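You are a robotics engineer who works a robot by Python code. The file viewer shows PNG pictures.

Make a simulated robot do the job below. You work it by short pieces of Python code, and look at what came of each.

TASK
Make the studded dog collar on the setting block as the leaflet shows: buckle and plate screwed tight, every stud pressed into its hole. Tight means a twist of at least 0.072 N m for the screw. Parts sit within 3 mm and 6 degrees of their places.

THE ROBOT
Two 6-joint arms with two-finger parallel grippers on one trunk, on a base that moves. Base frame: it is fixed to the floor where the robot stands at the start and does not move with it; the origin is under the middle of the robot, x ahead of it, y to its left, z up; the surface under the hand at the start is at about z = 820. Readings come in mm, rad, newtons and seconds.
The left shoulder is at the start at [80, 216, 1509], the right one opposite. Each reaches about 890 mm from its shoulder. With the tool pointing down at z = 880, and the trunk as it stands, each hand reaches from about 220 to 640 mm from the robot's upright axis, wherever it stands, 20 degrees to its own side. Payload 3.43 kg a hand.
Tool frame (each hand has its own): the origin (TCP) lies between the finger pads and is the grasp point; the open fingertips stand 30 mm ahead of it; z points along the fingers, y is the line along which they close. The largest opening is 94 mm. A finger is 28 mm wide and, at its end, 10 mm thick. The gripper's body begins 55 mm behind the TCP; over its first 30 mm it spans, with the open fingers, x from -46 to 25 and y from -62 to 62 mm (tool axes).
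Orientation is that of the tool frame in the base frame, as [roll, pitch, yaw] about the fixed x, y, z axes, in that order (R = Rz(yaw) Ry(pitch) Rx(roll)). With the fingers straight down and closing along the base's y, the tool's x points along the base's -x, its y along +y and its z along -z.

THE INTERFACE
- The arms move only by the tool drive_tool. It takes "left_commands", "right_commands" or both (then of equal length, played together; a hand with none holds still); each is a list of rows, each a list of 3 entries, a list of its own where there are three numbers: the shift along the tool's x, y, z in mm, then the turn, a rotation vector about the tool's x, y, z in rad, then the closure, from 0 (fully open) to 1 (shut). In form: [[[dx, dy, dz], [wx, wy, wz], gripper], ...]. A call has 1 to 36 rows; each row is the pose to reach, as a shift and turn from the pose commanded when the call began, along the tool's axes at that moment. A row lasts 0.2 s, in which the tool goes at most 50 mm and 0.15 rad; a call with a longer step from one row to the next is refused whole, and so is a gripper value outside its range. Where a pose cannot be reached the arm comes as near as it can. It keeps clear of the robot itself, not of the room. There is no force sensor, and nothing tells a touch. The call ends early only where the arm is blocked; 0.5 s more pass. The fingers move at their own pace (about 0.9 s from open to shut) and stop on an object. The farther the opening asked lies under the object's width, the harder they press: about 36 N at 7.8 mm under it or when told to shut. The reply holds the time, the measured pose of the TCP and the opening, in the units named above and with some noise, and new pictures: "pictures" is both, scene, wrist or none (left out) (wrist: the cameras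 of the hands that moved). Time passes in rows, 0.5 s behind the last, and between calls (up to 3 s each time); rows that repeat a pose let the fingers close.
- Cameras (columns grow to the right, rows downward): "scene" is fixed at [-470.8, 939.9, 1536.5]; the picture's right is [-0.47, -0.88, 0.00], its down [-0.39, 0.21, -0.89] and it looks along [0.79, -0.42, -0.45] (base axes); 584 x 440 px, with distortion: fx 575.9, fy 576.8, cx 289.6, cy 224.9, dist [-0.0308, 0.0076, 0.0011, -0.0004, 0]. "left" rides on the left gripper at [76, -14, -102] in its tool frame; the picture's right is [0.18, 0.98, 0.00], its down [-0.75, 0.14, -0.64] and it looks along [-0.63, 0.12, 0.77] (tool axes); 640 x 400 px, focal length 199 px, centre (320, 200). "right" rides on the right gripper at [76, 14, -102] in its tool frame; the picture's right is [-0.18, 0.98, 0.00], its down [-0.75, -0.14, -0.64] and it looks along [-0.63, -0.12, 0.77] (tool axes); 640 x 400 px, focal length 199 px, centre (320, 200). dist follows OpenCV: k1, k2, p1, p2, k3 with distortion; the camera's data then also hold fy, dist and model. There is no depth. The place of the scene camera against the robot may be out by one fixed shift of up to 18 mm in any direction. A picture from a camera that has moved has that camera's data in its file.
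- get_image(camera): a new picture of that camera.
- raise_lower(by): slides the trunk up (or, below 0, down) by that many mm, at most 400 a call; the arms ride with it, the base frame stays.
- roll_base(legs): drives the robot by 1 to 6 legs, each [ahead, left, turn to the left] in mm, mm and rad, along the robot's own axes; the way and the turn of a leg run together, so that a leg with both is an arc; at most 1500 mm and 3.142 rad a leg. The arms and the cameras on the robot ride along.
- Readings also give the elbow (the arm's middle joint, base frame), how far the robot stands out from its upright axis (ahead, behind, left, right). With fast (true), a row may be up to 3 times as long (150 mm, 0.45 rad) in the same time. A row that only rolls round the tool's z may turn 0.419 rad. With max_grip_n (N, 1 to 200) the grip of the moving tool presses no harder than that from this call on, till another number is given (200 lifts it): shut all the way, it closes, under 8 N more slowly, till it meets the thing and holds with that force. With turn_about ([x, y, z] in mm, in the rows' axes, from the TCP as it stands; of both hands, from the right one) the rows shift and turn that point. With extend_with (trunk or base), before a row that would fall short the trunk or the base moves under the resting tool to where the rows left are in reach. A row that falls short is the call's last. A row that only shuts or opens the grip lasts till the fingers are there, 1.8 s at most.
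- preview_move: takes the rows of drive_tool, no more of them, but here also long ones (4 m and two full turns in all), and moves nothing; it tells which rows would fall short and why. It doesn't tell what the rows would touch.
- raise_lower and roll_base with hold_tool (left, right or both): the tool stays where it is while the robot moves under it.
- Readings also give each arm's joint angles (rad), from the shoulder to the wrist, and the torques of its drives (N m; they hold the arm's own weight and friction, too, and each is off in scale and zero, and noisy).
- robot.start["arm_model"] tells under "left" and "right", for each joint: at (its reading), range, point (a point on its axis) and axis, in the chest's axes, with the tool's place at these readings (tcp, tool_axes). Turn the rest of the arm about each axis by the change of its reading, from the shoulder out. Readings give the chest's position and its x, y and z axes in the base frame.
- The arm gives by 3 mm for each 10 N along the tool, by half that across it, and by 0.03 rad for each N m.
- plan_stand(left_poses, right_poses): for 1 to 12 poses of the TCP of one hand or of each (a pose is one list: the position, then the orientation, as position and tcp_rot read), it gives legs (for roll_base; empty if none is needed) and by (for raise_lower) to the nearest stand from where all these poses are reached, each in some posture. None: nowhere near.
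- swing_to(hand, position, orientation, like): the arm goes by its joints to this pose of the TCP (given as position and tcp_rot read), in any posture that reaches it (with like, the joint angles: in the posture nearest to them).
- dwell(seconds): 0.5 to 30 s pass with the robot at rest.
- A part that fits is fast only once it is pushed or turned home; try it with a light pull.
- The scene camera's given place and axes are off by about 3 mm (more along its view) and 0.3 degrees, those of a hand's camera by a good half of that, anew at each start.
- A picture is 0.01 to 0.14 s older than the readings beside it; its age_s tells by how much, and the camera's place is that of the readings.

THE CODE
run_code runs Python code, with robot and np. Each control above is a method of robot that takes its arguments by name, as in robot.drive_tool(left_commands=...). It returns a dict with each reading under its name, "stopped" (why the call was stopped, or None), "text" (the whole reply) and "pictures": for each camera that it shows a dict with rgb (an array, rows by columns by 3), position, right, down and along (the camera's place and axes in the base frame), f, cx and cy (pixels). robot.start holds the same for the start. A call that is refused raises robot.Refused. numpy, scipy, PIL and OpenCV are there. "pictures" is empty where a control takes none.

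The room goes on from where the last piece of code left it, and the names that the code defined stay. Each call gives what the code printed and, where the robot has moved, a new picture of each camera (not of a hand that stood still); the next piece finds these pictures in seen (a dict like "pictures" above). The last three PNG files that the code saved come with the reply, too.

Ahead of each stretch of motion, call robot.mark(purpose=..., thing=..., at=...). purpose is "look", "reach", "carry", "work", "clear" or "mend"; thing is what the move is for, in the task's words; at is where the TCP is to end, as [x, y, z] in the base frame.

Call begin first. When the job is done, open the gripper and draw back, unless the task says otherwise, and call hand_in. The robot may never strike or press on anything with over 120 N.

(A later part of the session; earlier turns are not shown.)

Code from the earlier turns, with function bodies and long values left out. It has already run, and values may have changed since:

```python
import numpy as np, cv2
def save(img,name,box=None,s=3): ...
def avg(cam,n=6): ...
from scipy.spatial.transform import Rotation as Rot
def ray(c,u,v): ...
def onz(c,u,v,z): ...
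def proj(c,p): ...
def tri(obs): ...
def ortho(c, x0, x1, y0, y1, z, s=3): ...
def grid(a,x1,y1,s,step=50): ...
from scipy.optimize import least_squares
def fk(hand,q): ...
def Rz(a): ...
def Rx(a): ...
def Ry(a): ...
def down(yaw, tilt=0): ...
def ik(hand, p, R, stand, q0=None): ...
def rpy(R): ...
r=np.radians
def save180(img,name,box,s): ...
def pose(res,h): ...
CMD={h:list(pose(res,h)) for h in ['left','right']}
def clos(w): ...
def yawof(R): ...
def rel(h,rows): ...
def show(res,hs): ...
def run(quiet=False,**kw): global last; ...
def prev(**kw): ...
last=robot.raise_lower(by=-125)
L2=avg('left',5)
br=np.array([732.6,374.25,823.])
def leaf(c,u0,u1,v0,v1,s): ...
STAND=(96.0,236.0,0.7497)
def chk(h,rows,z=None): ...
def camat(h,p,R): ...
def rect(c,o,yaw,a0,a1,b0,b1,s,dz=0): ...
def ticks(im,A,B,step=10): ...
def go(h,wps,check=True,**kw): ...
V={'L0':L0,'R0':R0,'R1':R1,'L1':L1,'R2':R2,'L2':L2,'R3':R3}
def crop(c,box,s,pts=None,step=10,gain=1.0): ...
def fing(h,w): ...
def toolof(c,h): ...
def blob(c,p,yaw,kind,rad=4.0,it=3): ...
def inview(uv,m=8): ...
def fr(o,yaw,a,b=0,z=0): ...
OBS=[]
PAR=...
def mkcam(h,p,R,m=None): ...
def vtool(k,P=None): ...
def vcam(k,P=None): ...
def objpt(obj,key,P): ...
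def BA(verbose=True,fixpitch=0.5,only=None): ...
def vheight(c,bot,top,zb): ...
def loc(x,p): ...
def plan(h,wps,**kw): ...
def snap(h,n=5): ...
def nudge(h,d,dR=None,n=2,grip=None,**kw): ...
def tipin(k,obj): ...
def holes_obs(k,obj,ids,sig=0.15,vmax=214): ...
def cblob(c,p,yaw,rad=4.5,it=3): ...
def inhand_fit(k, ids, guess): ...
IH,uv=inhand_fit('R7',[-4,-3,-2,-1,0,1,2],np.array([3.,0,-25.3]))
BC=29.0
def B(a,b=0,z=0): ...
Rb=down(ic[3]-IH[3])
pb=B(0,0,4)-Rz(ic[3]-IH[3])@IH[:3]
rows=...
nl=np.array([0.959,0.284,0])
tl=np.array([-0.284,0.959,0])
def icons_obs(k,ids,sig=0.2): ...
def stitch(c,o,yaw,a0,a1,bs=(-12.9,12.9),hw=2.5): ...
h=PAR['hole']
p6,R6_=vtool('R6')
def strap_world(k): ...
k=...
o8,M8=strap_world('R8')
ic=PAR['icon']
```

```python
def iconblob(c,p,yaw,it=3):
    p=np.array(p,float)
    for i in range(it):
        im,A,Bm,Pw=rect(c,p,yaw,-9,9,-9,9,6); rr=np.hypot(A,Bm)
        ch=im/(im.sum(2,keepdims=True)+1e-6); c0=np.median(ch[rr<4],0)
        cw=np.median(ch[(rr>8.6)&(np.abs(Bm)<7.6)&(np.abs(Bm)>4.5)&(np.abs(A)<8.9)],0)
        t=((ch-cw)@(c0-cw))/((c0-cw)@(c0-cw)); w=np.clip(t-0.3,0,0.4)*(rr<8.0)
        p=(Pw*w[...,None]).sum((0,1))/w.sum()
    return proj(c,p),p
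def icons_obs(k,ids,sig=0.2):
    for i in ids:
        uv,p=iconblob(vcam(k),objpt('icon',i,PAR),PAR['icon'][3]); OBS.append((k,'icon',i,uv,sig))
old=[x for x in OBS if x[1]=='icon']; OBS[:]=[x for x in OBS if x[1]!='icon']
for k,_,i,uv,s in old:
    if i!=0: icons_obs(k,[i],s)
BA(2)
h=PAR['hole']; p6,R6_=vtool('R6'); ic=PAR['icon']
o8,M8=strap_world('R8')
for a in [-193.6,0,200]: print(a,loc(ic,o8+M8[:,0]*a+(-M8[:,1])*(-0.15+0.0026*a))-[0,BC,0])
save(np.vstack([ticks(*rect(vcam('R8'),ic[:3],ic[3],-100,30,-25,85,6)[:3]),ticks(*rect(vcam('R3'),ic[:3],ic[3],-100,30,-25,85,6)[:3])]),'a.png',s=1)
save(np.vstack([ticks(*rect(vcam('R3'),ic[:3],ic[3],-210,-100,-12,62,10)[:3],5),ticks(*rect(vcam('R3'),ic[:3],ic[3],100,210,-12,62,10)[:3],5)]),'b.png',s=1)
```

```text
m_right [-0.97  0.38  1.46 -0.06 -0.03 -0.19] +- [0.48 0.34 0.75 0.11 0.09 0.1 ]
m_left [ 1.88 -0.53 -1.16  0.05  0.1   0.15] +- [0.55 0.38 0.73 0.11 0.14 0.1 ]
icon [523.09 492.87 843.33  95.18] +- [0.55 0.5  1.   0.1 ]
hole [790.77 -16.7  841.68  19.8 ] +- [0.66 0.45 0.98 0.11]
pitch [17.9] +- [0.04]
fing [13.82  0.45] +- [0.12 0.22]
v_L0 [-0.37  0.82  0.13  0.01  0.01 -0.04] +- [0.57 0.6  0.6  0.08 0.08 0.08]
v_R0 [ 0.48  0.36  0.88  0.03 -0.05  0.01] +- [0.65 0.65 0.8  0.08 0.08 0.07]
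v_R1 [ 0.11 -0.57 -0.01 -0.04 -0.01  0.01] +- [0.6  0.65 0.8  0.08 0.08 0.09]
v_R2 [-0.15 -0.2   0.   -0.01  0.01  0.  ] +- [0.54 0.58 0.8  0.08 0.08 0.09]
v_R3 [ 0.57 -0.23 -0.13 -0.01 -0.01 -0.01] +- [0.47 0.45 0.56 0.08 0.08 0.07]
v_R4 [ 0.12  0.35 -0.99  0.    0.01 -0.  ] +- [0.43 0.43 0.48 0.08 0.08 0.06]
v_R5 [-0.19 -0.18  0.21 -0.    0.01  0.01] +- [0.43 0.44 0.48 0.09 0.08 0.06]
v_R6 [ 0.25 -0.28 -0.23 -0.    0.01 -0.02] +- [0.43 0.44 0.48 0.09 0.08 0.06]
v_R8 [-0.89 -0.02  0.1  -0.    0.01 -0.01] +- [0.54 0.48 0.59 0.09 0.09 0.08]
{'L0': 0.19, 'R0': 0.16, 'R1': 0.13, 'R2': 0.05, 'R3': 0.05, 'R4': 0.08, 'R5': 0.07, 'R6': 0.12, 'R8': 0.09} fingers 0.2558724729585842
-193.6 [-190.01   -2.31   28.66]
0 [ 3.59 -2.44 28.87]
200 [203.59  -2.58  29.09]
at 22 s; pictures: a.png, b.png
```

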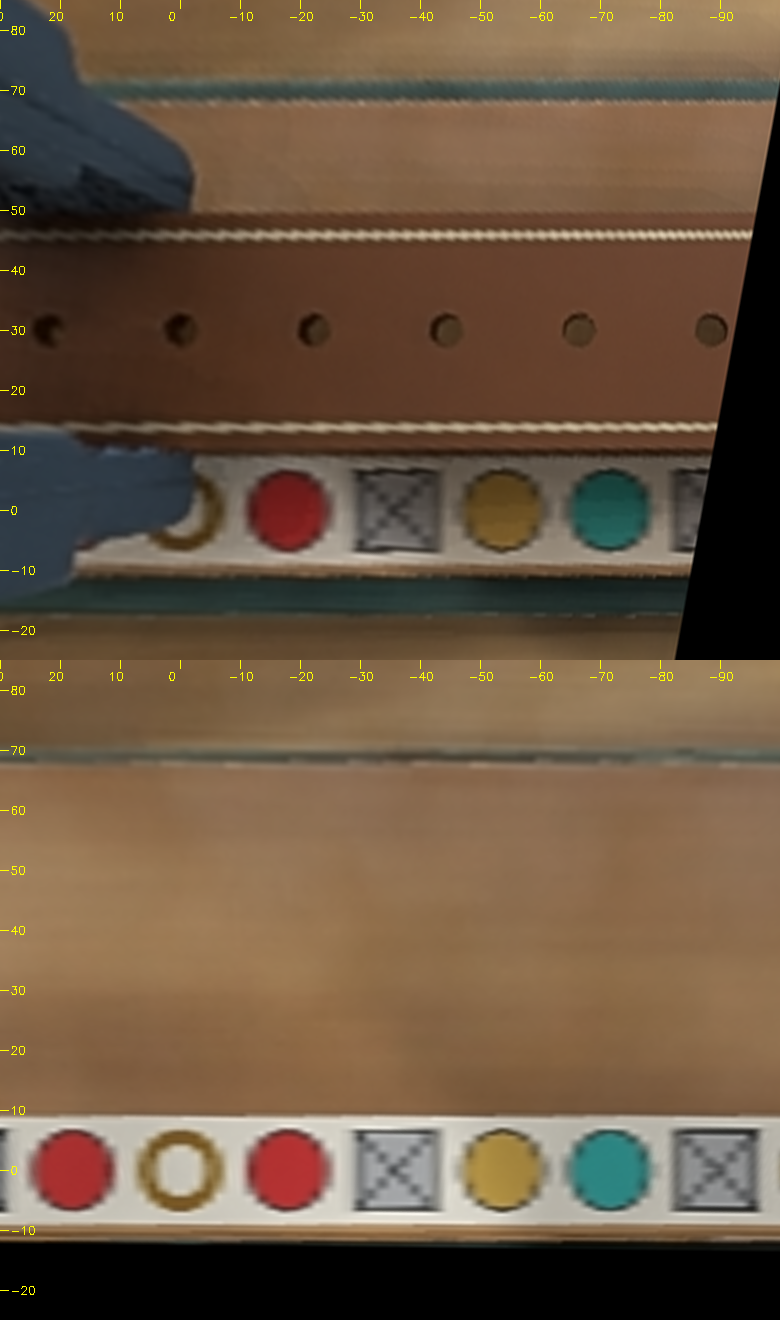

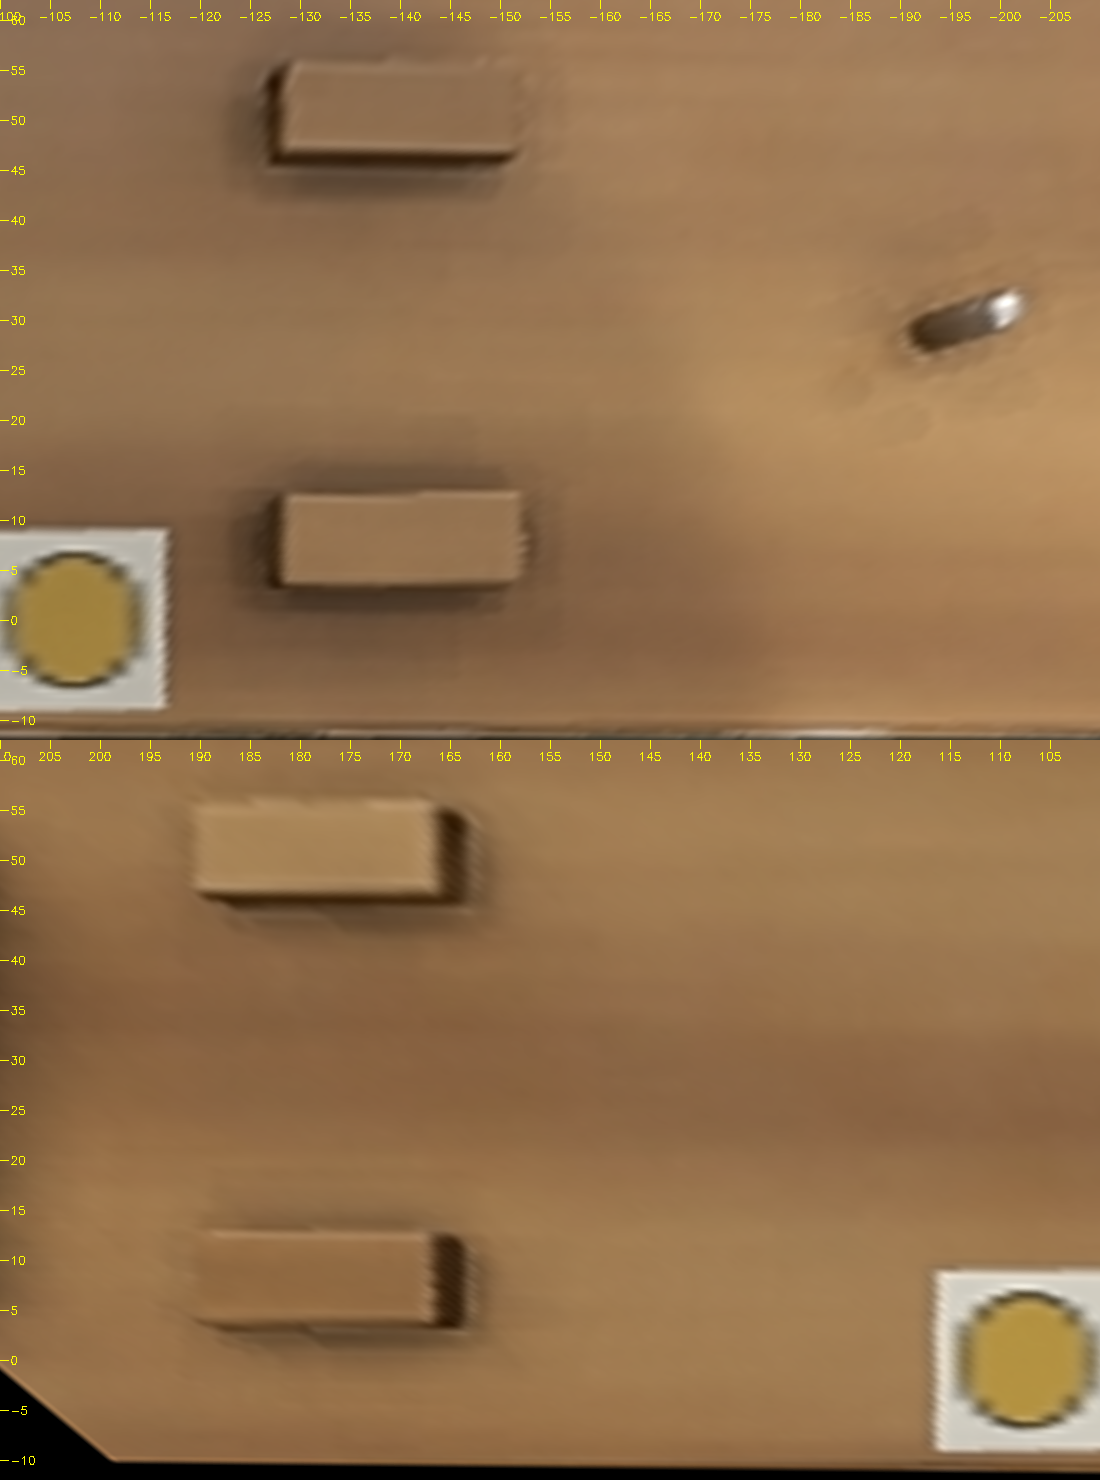

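```python
BC=28.85
def ab(a,b,z=0,yaw=None): return fr(np.zeros(3),PAR['icon'][3] if yaw is None else yaw,a,b,z)
def strap_rep(k):
    global h,p6,R6_
    h=PAR['hole']; p6,R6_=vtool('R6'); ic=PAR['icon']; o8,M8=strap_world(k)
    c=mkcam('right',p6,R6_); c['rgb']=V[k]['rgb']; st=stitch(c,h[:3],h[3],-80,-15); print('stitch',st.round(4).tolist())
    sl=st[:,0].mean()+0.0003; of=st[:,1].mean()+0.1
    out=[loc(ic,o8+M8[:,0]*a+(-M8[:,1])*(of+sl*a))-[0,BC,0] for a in [-193.6,0,200]]
    print(np.array(out)); return out
nudge('right',ab(-3.3,2.3,-13.5),[0,0,r(-0.04)],n=3)
k=snap('right'); icons_obs(k,[-4,-3,-1]); BA(0); out=strap_rep(k)
S3=avg('scene',6)
save(crop(S3,(260,235,350,290),12),'a.png',s=1)
ic=PAR['icon']; save(ticks(*rect(vcam(k),ic[:3],ic[3],-100,30,-25,85,6)[:3]),'b.png',s=1)
```

```text
right at [554.1 493.6 884.4] off cmd [-0.02  4.29  1.97] rot off [ 0.12 -0.08 -0.02] yaw 95.2 open 31.7 q [-0.21  0.24  0.    1.59  0.   -1.83 -0.7 ] tq [-1.12, 19.53, 2.42, 7.94, -0.15, 0.33, -0.07]
t 22.6 chest z 1384.2 stopped None
R9 tool by camera [552.5  492.27 883.52] off cmd [-1.62  2.96  1.09] rot off [ 0.23 -0.14  0.05]
stitch [[0.0022, -13.3611], [0.0023, 12.7175]]
[[-193.58    1.65   14.83]
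 [   0.02    1.5    15.13]
 [ 200.03    1.35   15.43]]
at 23 s; pictures: scene, right, a.png, b.png
```

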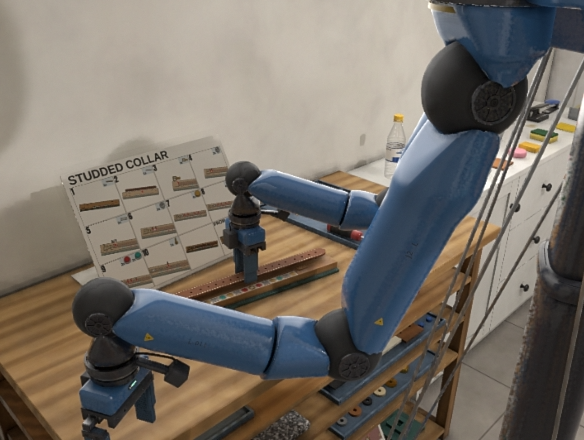

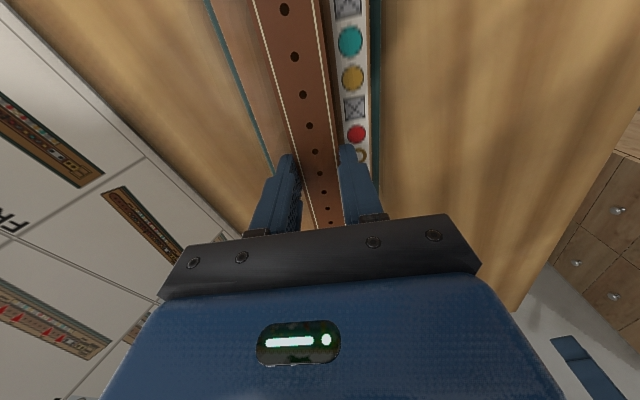

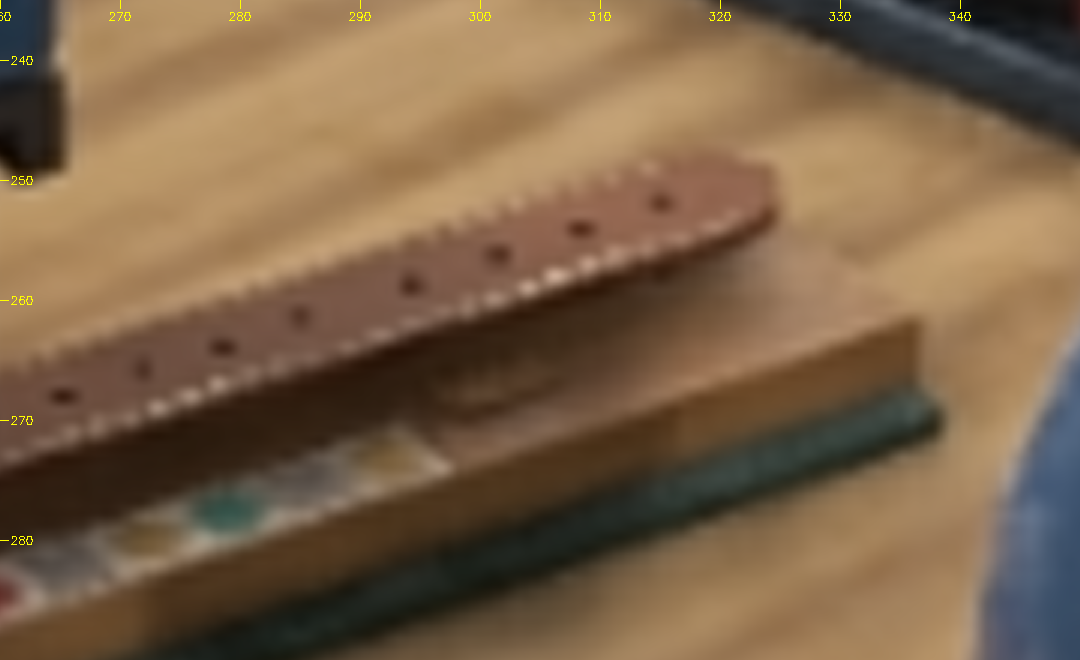

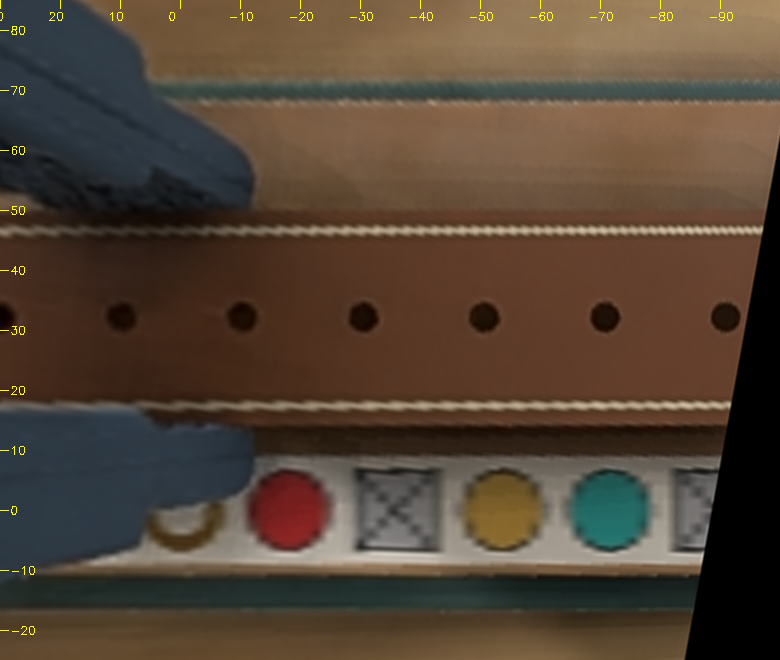

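```python
def edgeline(im,A,Bm,b,a0,a1,hw=1.8,ch=None):
    cols=(A[0]>a0)&(A[0]<a1); m=np.abs(Bm[:,0]-b)<hw
    g=np.gradient(cv2.GaussianBlur(im,(0,0),1.5),axis=0); g=np.linalg.norm(g,axis=2) if ch is None else np.abs(g@np.array(ch))
    gg=g[m][:,cols]; w=np.clip(gg-0.5*gg.max(0),0,None); cen=(w*Bm[m][:,cols]).sum(0)/w.sum(0)
    pf=np.polyfit(A[0][cols],cen,1); return pf.round(4).tolist(),round(float(np.std(cen-np.polyval(pf,A[0][cols]))),2)
def slopes(k,zs):
    ic=PAR['icon']; im,A,Bm,_=rect(vcam(k),ic[:3],ic[3],-90,20,-25,85,8)
    print('block far',edgeline(im,A,Bm,68,-88,0,ch=[1,-1,0]),'mat far',edgeline(im,A,Bm,72,-88,5,ch=[1,-1,0]),'near',edgeline(im,A,Bm,-11,-82,10,ch=[1,0,0]),'strip',edgeline(im,A,Bm,9,-85,-15,ch=[0,0,1]))
    print('stitch',stitch(vcam(k),B(0,0,zs),ic[3],-70,-15,hw=3.5).round(4).tolist())
slopes('R9',15.1)
def fkb(h,q,cz=1384.2):
    a,b,_=fk(h,q); return Rz(STAND[2])@a+[STAND[0],STAND[1],cz],Rz(STAND[2])@b
for k in ['R5','R6','R8','R9']:
    p,R=vtool(k); a,b=fkb('right',V[k]['q']); qc=ik('right',*V[k]['cmd'],STAND+(1384.2,),V[k]['q'])[0]
    print(k,'fk-vision',a-p,Rot.from_matrix(b@R.T).as_rotvec()*57.3,'q-qcmd (mrad)',(np.array(V[k]['q'])-qc)*1000)
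```

```text
block far ([0.0011, 68.4101], 0.04) mat far ([0.0006, 71.5069], 0.03) near ([0.0026, -10.508], 0.18) strip ([-0.0024, 8.7977], 0.22)
stitch [[-0.01, -12.1025], [-0.0006, 14.4669]]
R5 fk-vision [ 0.7   0.08 -0.26] [0.09 0.02 0.07] q-qcmd (mrad) [-0.85 -4.71  0.    0.71  5.25  1.01 -0.15]
R6 fk-vision [ 0.73 -0.18  0.09] [0.05 0.01 0.05] q-qcmd (mrad) [-1.56 -5.32  0.    2.43  5.25  1.89  2.57]
R8 fk-vision [0.39 0.09 0.33] [ 0.03  0.11 -0.03] q-qcmd (mrad) [-8.42  2.04  0.    3.85 -0.01 -0.63  8.42]
R9 fk-vision [ 0.55 -0.39  0.03] [-0.08  0.03 -0.08] q-qcmd (mrad) [-4.3   4.1   0.   -0.93 -0.01  0.08  4.6 ]
at 23 s; pictures: none, as the robot has not moved
```

```python
_run0=run
QL=[]
def run(quiet=False,**kw):
    hs=[h for h in ['left','right'] if h in kw]
    res=_run0(quiet=True,**kw)
    for h in hs:
        q=np.array(res[h+'_joint angles']); cz=res['chest position'][2]; cz=CZ[0] if abs(cz-CZ[0])<2.5 else cz
        a,b=fkb(h,q,cz); qc=ik(h,*CMD[h],STAND+(cz,),q)[0]; QL.append((h,q,qc,CMD[h][0].copy(),a,pose(res,h),res[h+'_joint torques'],cz))
        if not quiet: print(h,'fk',a,'-cmd',a-CMD[h][0],'read-fk',pose(res,h)[0]-a,'rot',Rot.from_matrix(b@CMD[h][1].T).as_rotvec()*57.3,'dq',((q-qc)*1000).round(1),'open',res[h+'_opening'],'tq',res[h+'_joint torques'],'cz',res['chest position'][2],'t',res['time'])
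    return res
CZ=[1384.2]
nudge('right',ab(0.2,-1.4,-1.0),[0,0,r(-0.08)],n=1)
k=snap('right'); icons_obs(k,[-4,-3,-1]); BA(0); out=strap_rep(k); slopes(k,out[1][2])
```

```text
right fk [553.14 491.18 883.45] -cmd [0.43 1.8  2.02] read-fk [0.76 0.12 0.25] rot [ 0.25 -0.17  0.06] dq [-1.6  2.6  0.   2.8 -0.  -0.1  0.5] open 31.7 tq [0.05, 19.05, 1.49, 7.73, -0.08, 0.27, -0.11] cz 1384.2 t 23.0
R10 tool by camera [552.85 492.07 883.41] off cmd [0.14 2.69 1.98] rot off [ 0.29 -0.13  0.01]
stitch [[0.0022, -13.3558], [0.0023, 12.7203]]
[[-194.18    1.12   14.16]
 [  -0.58    1.33   14.67]
 [ 199.42    1.56   15.2 ]]
block far ([0.0028, 68.4865], 0.06) mat far ([0.0023, 71.5326], 0.04) near ([0.0016, -10.5527], 0.18) strip ([-0.0013, 8.8479], 0.26)
stitch [[-0.0083, -12.2774], [0.0014, 14.2879]]
at 23 s; pictures: scene
```

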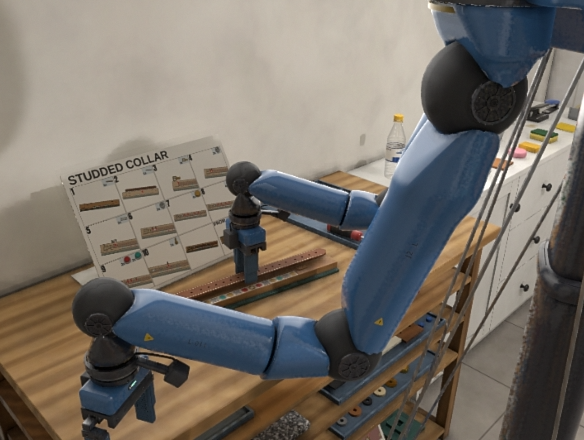

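```python
print(last['right_joint angles'])
for i in range(2):
    last=robot.dwell(seconds=0.5); print(last['time'],last['right_joint angles'],last['right_joint torques'],last['right_position'])
```

```text
[-0.209, 0.237, 0.0, 1.599, 0.0, -1.831, -0.703]
23.5 [-0.209, 0.239, 0.0, 1.599, 0.0, -1.831, -0.703] [-0.82, 19.46, 1.38, 7.14, -0.07, 0.2, 0.0] [554.0, 491.4, 883.7]
24.0 [-0.209, 0.239, 0.0, 1.599, 0.0, -1.831, -0.703] [-0.5, 19.19, 1.64, 7.77, -0.03, 0.2, -0.05] [554.0, 491.4, 883.8]
at 24 s; pictures: scene
```

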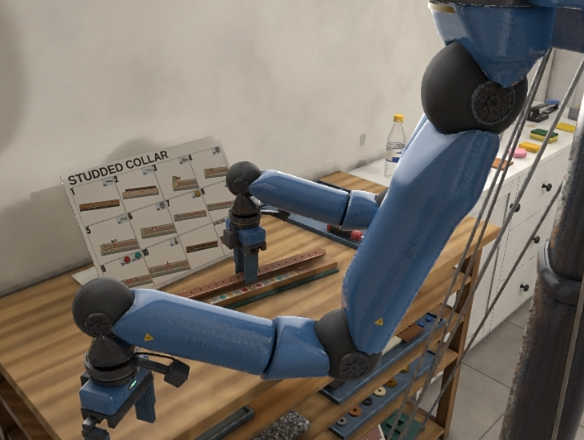

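```python
k=snap('right'); icons_obs(k,[-4,-3,-1]); BA(0); out=strap_rep(k)
d=ab(0.2-out[1][0],-out[1][1]*0.9,0); print(d)
nudge('right',d,n=1)
k=snap('right'); icons_obs(k,[-4,-3,-1]); BA(0); out=strap_rep(k); slopes(k,out[1][2]); print(last['right_joint angles'])
```

```text
R11 tool by camera [552.96 492.09 883.53] off cmd [0.26 2.71 2.09] rot off [ 0.3  -0.13  0.01]
stitch [[0.0022, -13.354], [0.0023, 12.7189]]
[[-194.11    1.31   14.29]
 [  -0.51    1.49   14.85]
 [ 199.49    1.67   15.42]]
[-1.4   0.59  0.  ]
right fk [551.5  491.91 883.33] -cmd [0.19 1.93 1.9 ] read-fk [ 0.1  -0.31 -1.23] rot [ 0.25 -0.17  0.01] dq [-2.2  2.5  0.   2.6 -0.   0.2  2.1] open 31.7 tq [-0.85, 18.99, 1.45, 7.92, -0.05, 0.19, -0.11] cz 1384.2 t 24.7
R12 tool by camera [551.8  491.11 883.09] off cmd [0.49 1.13 1.65] rot off [ 0.19 -0.22  0.1 ]
stitch [[0.0021, -13.3584], [0.0023, 12.7208]]
[[-193.78   -0.78   14.28]
 [  -0.18   -0.77   14.45]
 [ 199.82   -0.76   14.63]]
block far ([0.0002, 68.4656], 0.04) mat far ([0.0012, 71.4017], 0.05) near ([0.0016, -10.572], 0.21) strip ([-0.0024, 8.7876], 0.24)
stitch [[-0.0003, -13.9099], [0.0063, 12.568]]
[-0.213, 0.236, 0.0, 1.6, 0.0, -1.831, -0.698]
at 25 s; pictures: scene
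```

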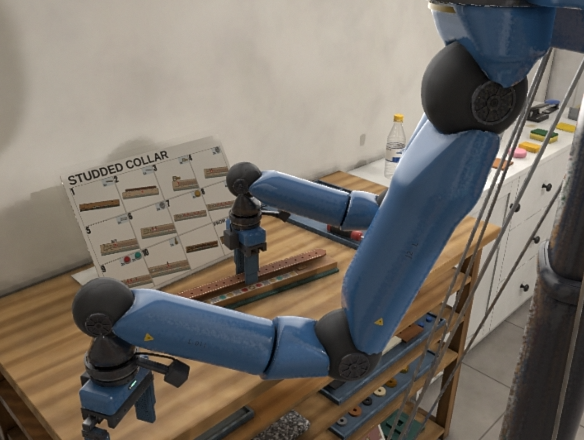

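```python
nudge('right',ab(0.2,0.5,-6.3),n=3)
k=snap('right'); icons_obs(k,[-4,-3,-1]); BA(0); out=strap_rep(k); print(last['right_joint angles'])
S3=avg('scene',6)
save(crop(S3,(260,235,350,290),12),'a.png',s=1)
```

```text
right fk [551.99 492.6  877.32] -cmd [0.2  2.38 2.18] read-fk [ 1.11  0.2  -1.02] rot [ 0.25 -0.17  0.12] dq [-2.7  3.5  0.   2.  -0.  -0.3  0.6] open 31.7 tq [-0.49, 18.47, 1.32, 7.87, -0.1, 0.24, -0.07] cz 1384.2 t 25.6
R13 tool by camera [552.02 493.35 876.82] off cmd [0.23 3.13 1.68] rot off [ 0.22 -0.16  0.07]
stitch [[0.0022, -13.3592], [0.0023, 12.7211]]
[[-193.18    0.09    8.48]
 [   0.42    0.26    8.73]
 [ 200.42    0.43    8.98]]
[-0.213, 0.236, 0.0, 1.581, 0.0, -1.812, -0.7]
at 26 s; pictures: scene, right, a.png
```

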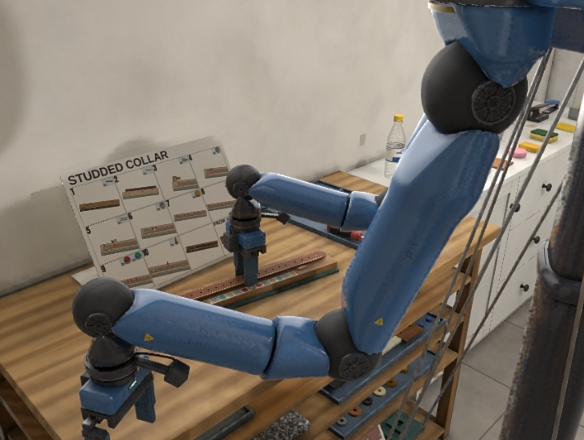

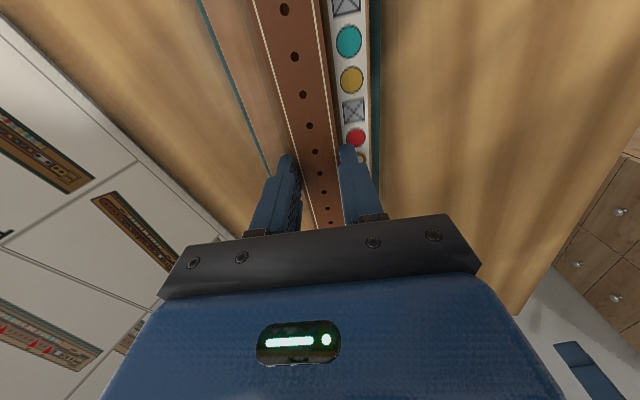

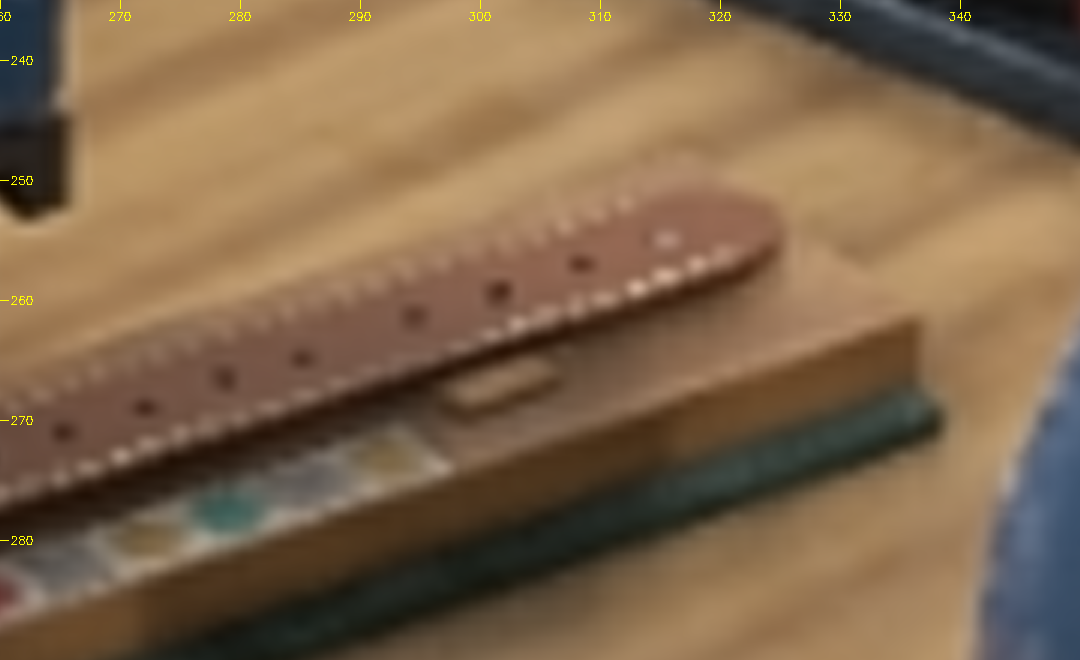

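```python
nudge('right',ab(-0.1,-0.1,-4.4),n=3)
k=snap('right'); icons_obs(k,[-4,-3]); BA(0); out=strap_rep(k); print(last['right_joint angles'])
S3=avg('scene',6); L3=avg('left',6)
save(crop(S3,(170,235,350,320),8),'a.png',s=1)
save(crop(L3,(0,150,120,260),8),'b.png',s=1)
```

```text
right fk [552.55 492.57 874.58] -cmd [0.85 2.46 3.85] read-fk [ 0.95 -0.47 -0.78] rot [ 0.22 -0.02  0.03] dq [-0.7  6.4  0.   3.3  2.  -6.4  0.6] open 31.7 tq [-0.59, 16.73, 1.77, 6.42, 0.04, 0.51, -0.03] cz 1384.4 t 26.5
R14 tool by camera [553.22 491.81 875.91] off cmd [1.52 1.7  5.18] rot off [ 0.14 -0.15  0.06]
stitch [[0.0021, -13.3594], [0.0024, 12.7251]]
[[-193.53    0.01    6.75]
 [   0.07    0.18    6.79]
 [ 200.07    0.35    6.83]]
[-0.211, 0.237, 0.0, 1.571, 0.002, -1.805, -0.7]
at 27 s; pictures: scene, a.png, b.png
```

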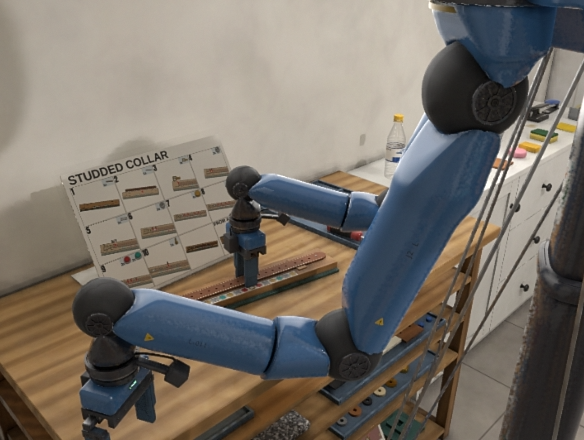

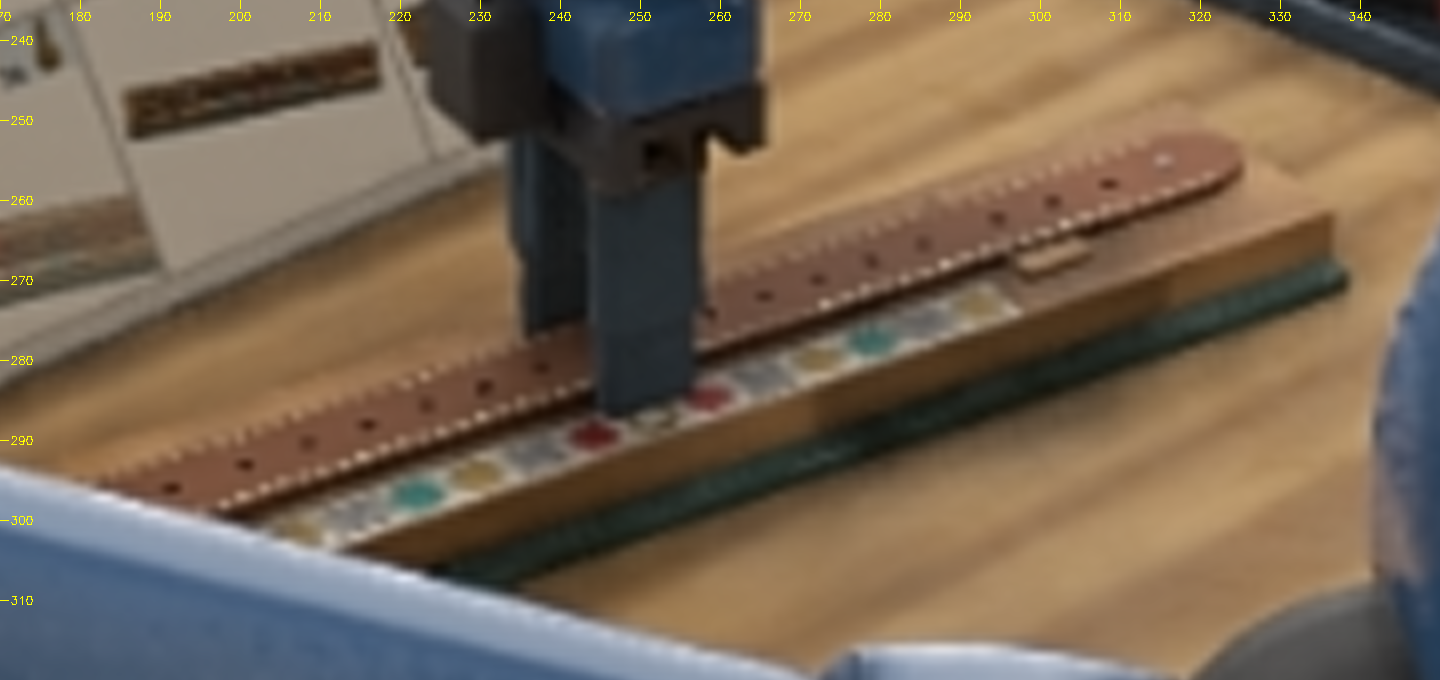

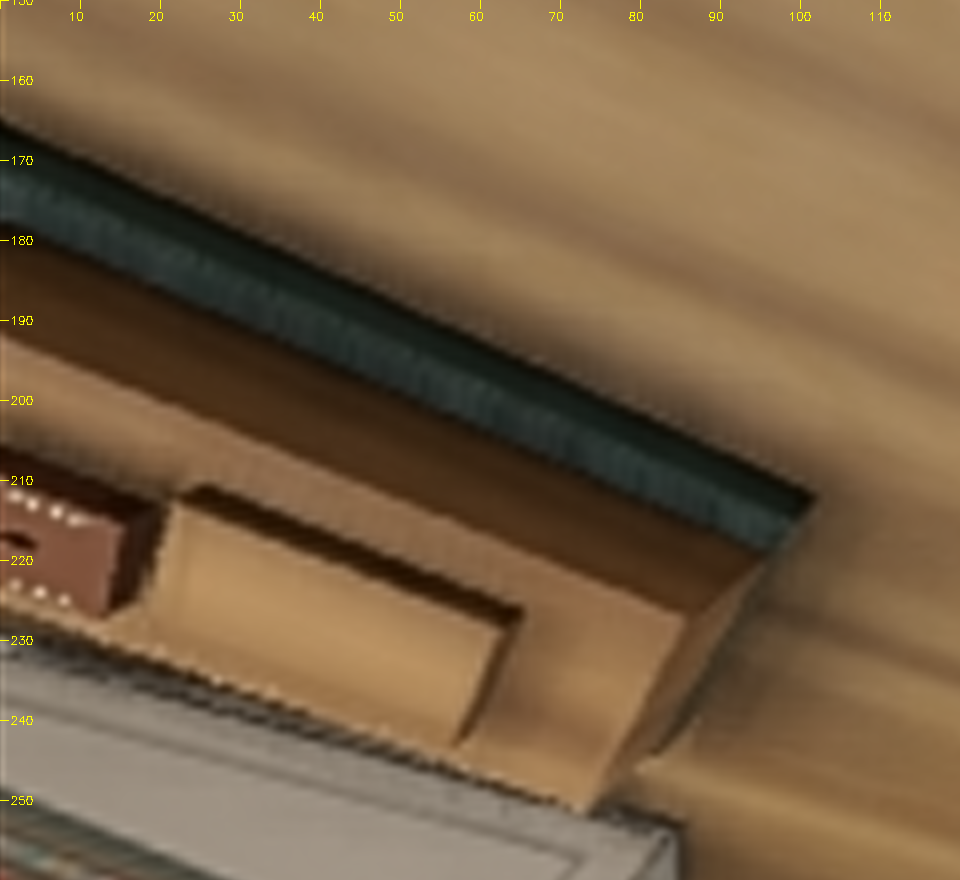

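```python
kl=snap('left',10); c=vcam(kl)
pts=[B(214,-24,0),B(214,-24,3.6),B(253,-24,0),B(253,-24,3.6),B(253,24,3.6),B(268,-39.5,0),B(268,39.5,0),B(210.5,-16,6.8),B(210.5,16,6.8),B(210.5,-16,2.8),B(210.5,-16,0)]
print(proj(c,np.array(pts)))
save(np.hstack([crop(c,(0,195,45,240),17,step=5,gain=1.6),crop(c,(0,195,45,240),17,proj(c,np.array(pts)),step=5,gain=1.6)]),'a.png',s=1)
save(np.hstack([crop(L2,(0,195,45,240),17,step=5,gain=1.6),crop(c,(50,215,95,260),17,proj(c,np.array(pts)),step=5,gain=1.6)]),'b.png',s=1)
save(crop(V['R14'],(230,0,400,200),6,gain=1.6),'c.png',s=1)
```

```text
L3 tool by camera [168.52 850.48 918.77] off cmd [ 0.42 -2.12  1.17] rot off [-0.02 -0.1   0.01]
[[ 28.95 209.78]
 [ 25.61 211.79]
 [ 69.06 225.99]
 [ 66.39 228.02]
 [ 59.58 243.27]
 [ 85.78 226.48]
 [ 73.   250.35]
 [ 17.91 215.21]
 [ 15.51 227.1 ]
 [ 21.72 212.94]
 [ 24.33 211.38]]
at 27 s; pictures: a.png, b.png, c.png
```

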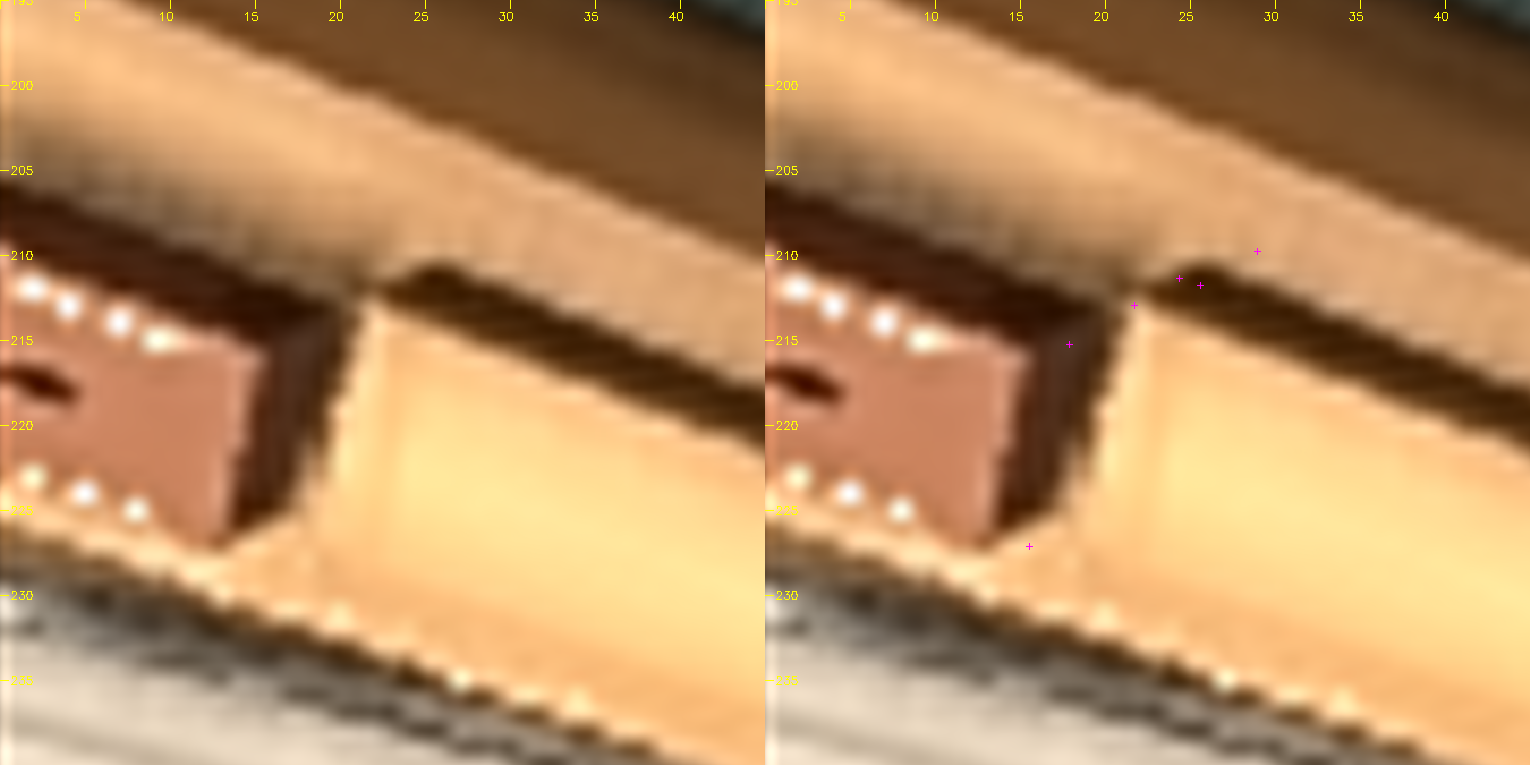

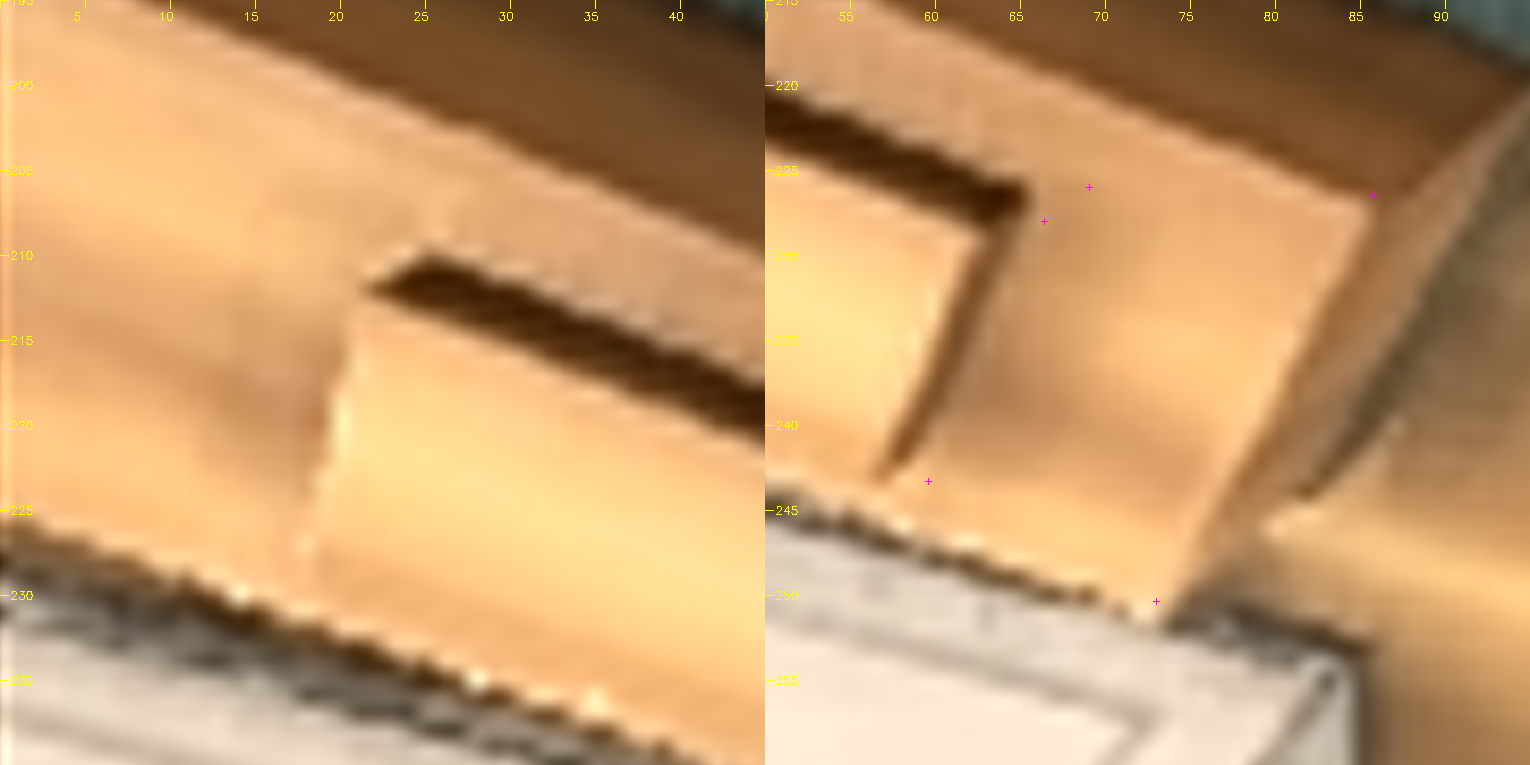

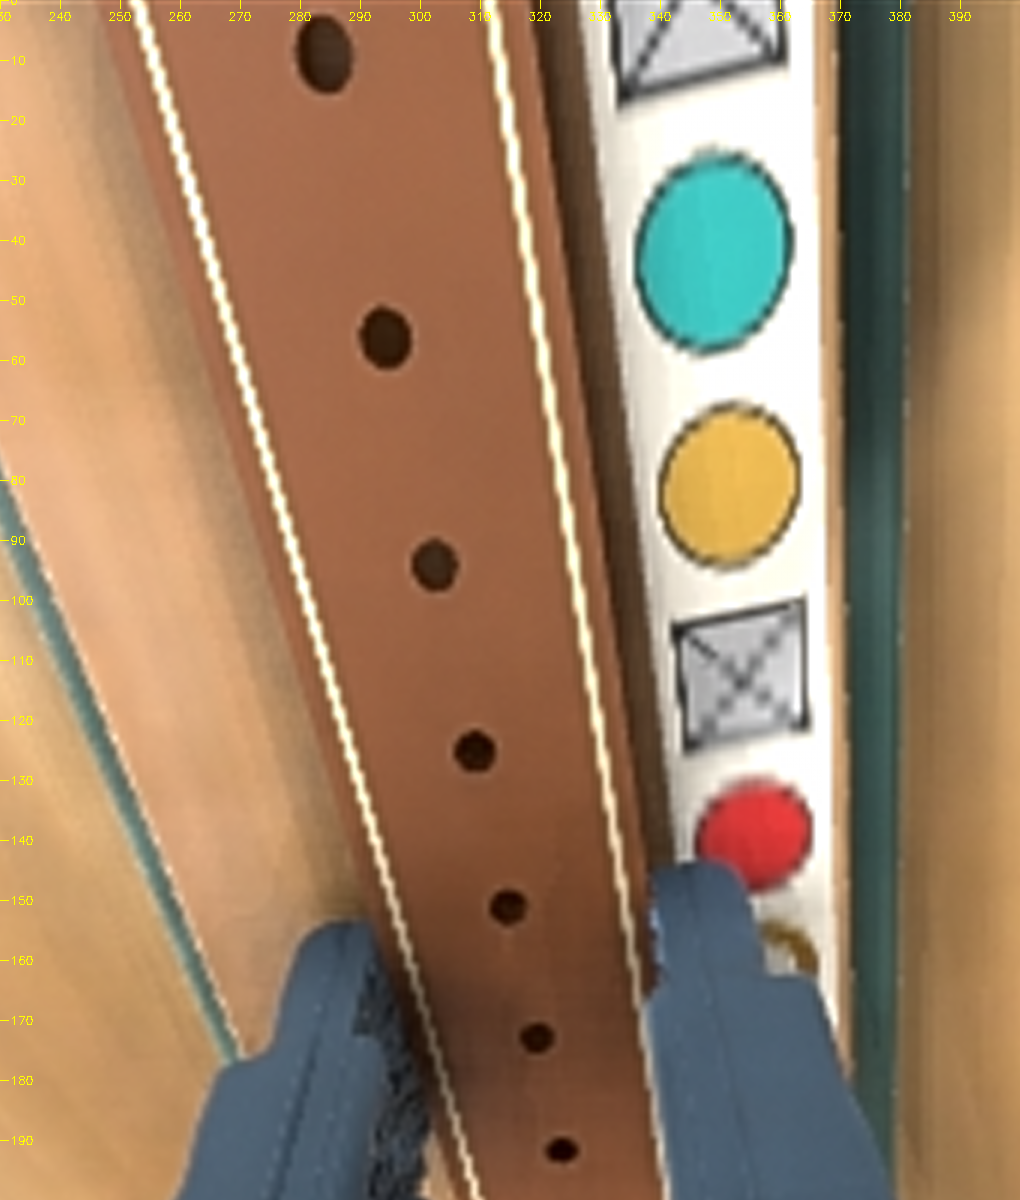

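```python
print(proj(mkcam('right',np.zeros(3),np.eye(3)),np.array([[13.8,s*(31.7/2+.45),30] for s in (-1,1)])))
robot.mark(purpose='clear',thing='strap',at=list(CMD['right'][0]))
nudge('right',[0,0,1.0],n=1,grip=clos(42),quiet=True)
if last['right_opening']<40: last=robot.dwell(seconds=0.5)
print(last['right_opening'],last['right_joint angles'],last['right_joint torques'])
k=snap('right'); icons_obs(k,[-4,-3]); BA(0); tipin(k,'icon')
def strap_on_block(k,ids):
    c=vcam(k); ic=PAR['icon']; pt=PAR['pitch'][0]
    uv=np.array([blob(c,B(pt*i,0,5),ic[3],'hole',5)[0] for i in ids])
    s=least_squares(lambda x:(proj(c,np.array([B(x[0]+pt*i,x[1],x[2]) for i in ids]))-uv).ravel(),[0,0,5.]); print('strap a,b,top',s.x,np.sqrt(np.mean(s.fun**2))); return s.x
strap_on_block(k,[-4,-3,-2,-1,0,1])
kl=snap('left',8)
save(np.hstack([crop(V['L3'],(0,195,45,240),17,step=5,gain=1.6),crop(V[kl],(0,195,45,240),17,step=5,gain=1.6)]),'a.png',s=1)
```

```text
[[293.04 152.99]
 [338.13 145.19]]
41.9 [-0.211, 0.239, 0.0, 1.569, 0.002, -1.806, -0.7] [-0.52, 16.17, 1.24, 6.63, 0.09, 0.3, -0.01]
R15 tool by camera [553.6  492.15 875.88] off cmd [1.91 2.04 4.15] rot off [ 0.05 -0.09  0.06]
R15 tip in icon [-2.83 29.26  2.4 ] rot [ 0.06 -0.08  0.02]
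strap a,b,top [0.08 0.16 5.42] 0.05328204208000569
L4 tool by camera [168.77 850.64 918.52] off cmd [ 0.67 -1.96  0.92] rot off [-0.05 -0.07  0.01]
at 27 s; pictures: scene, right, a.png
```

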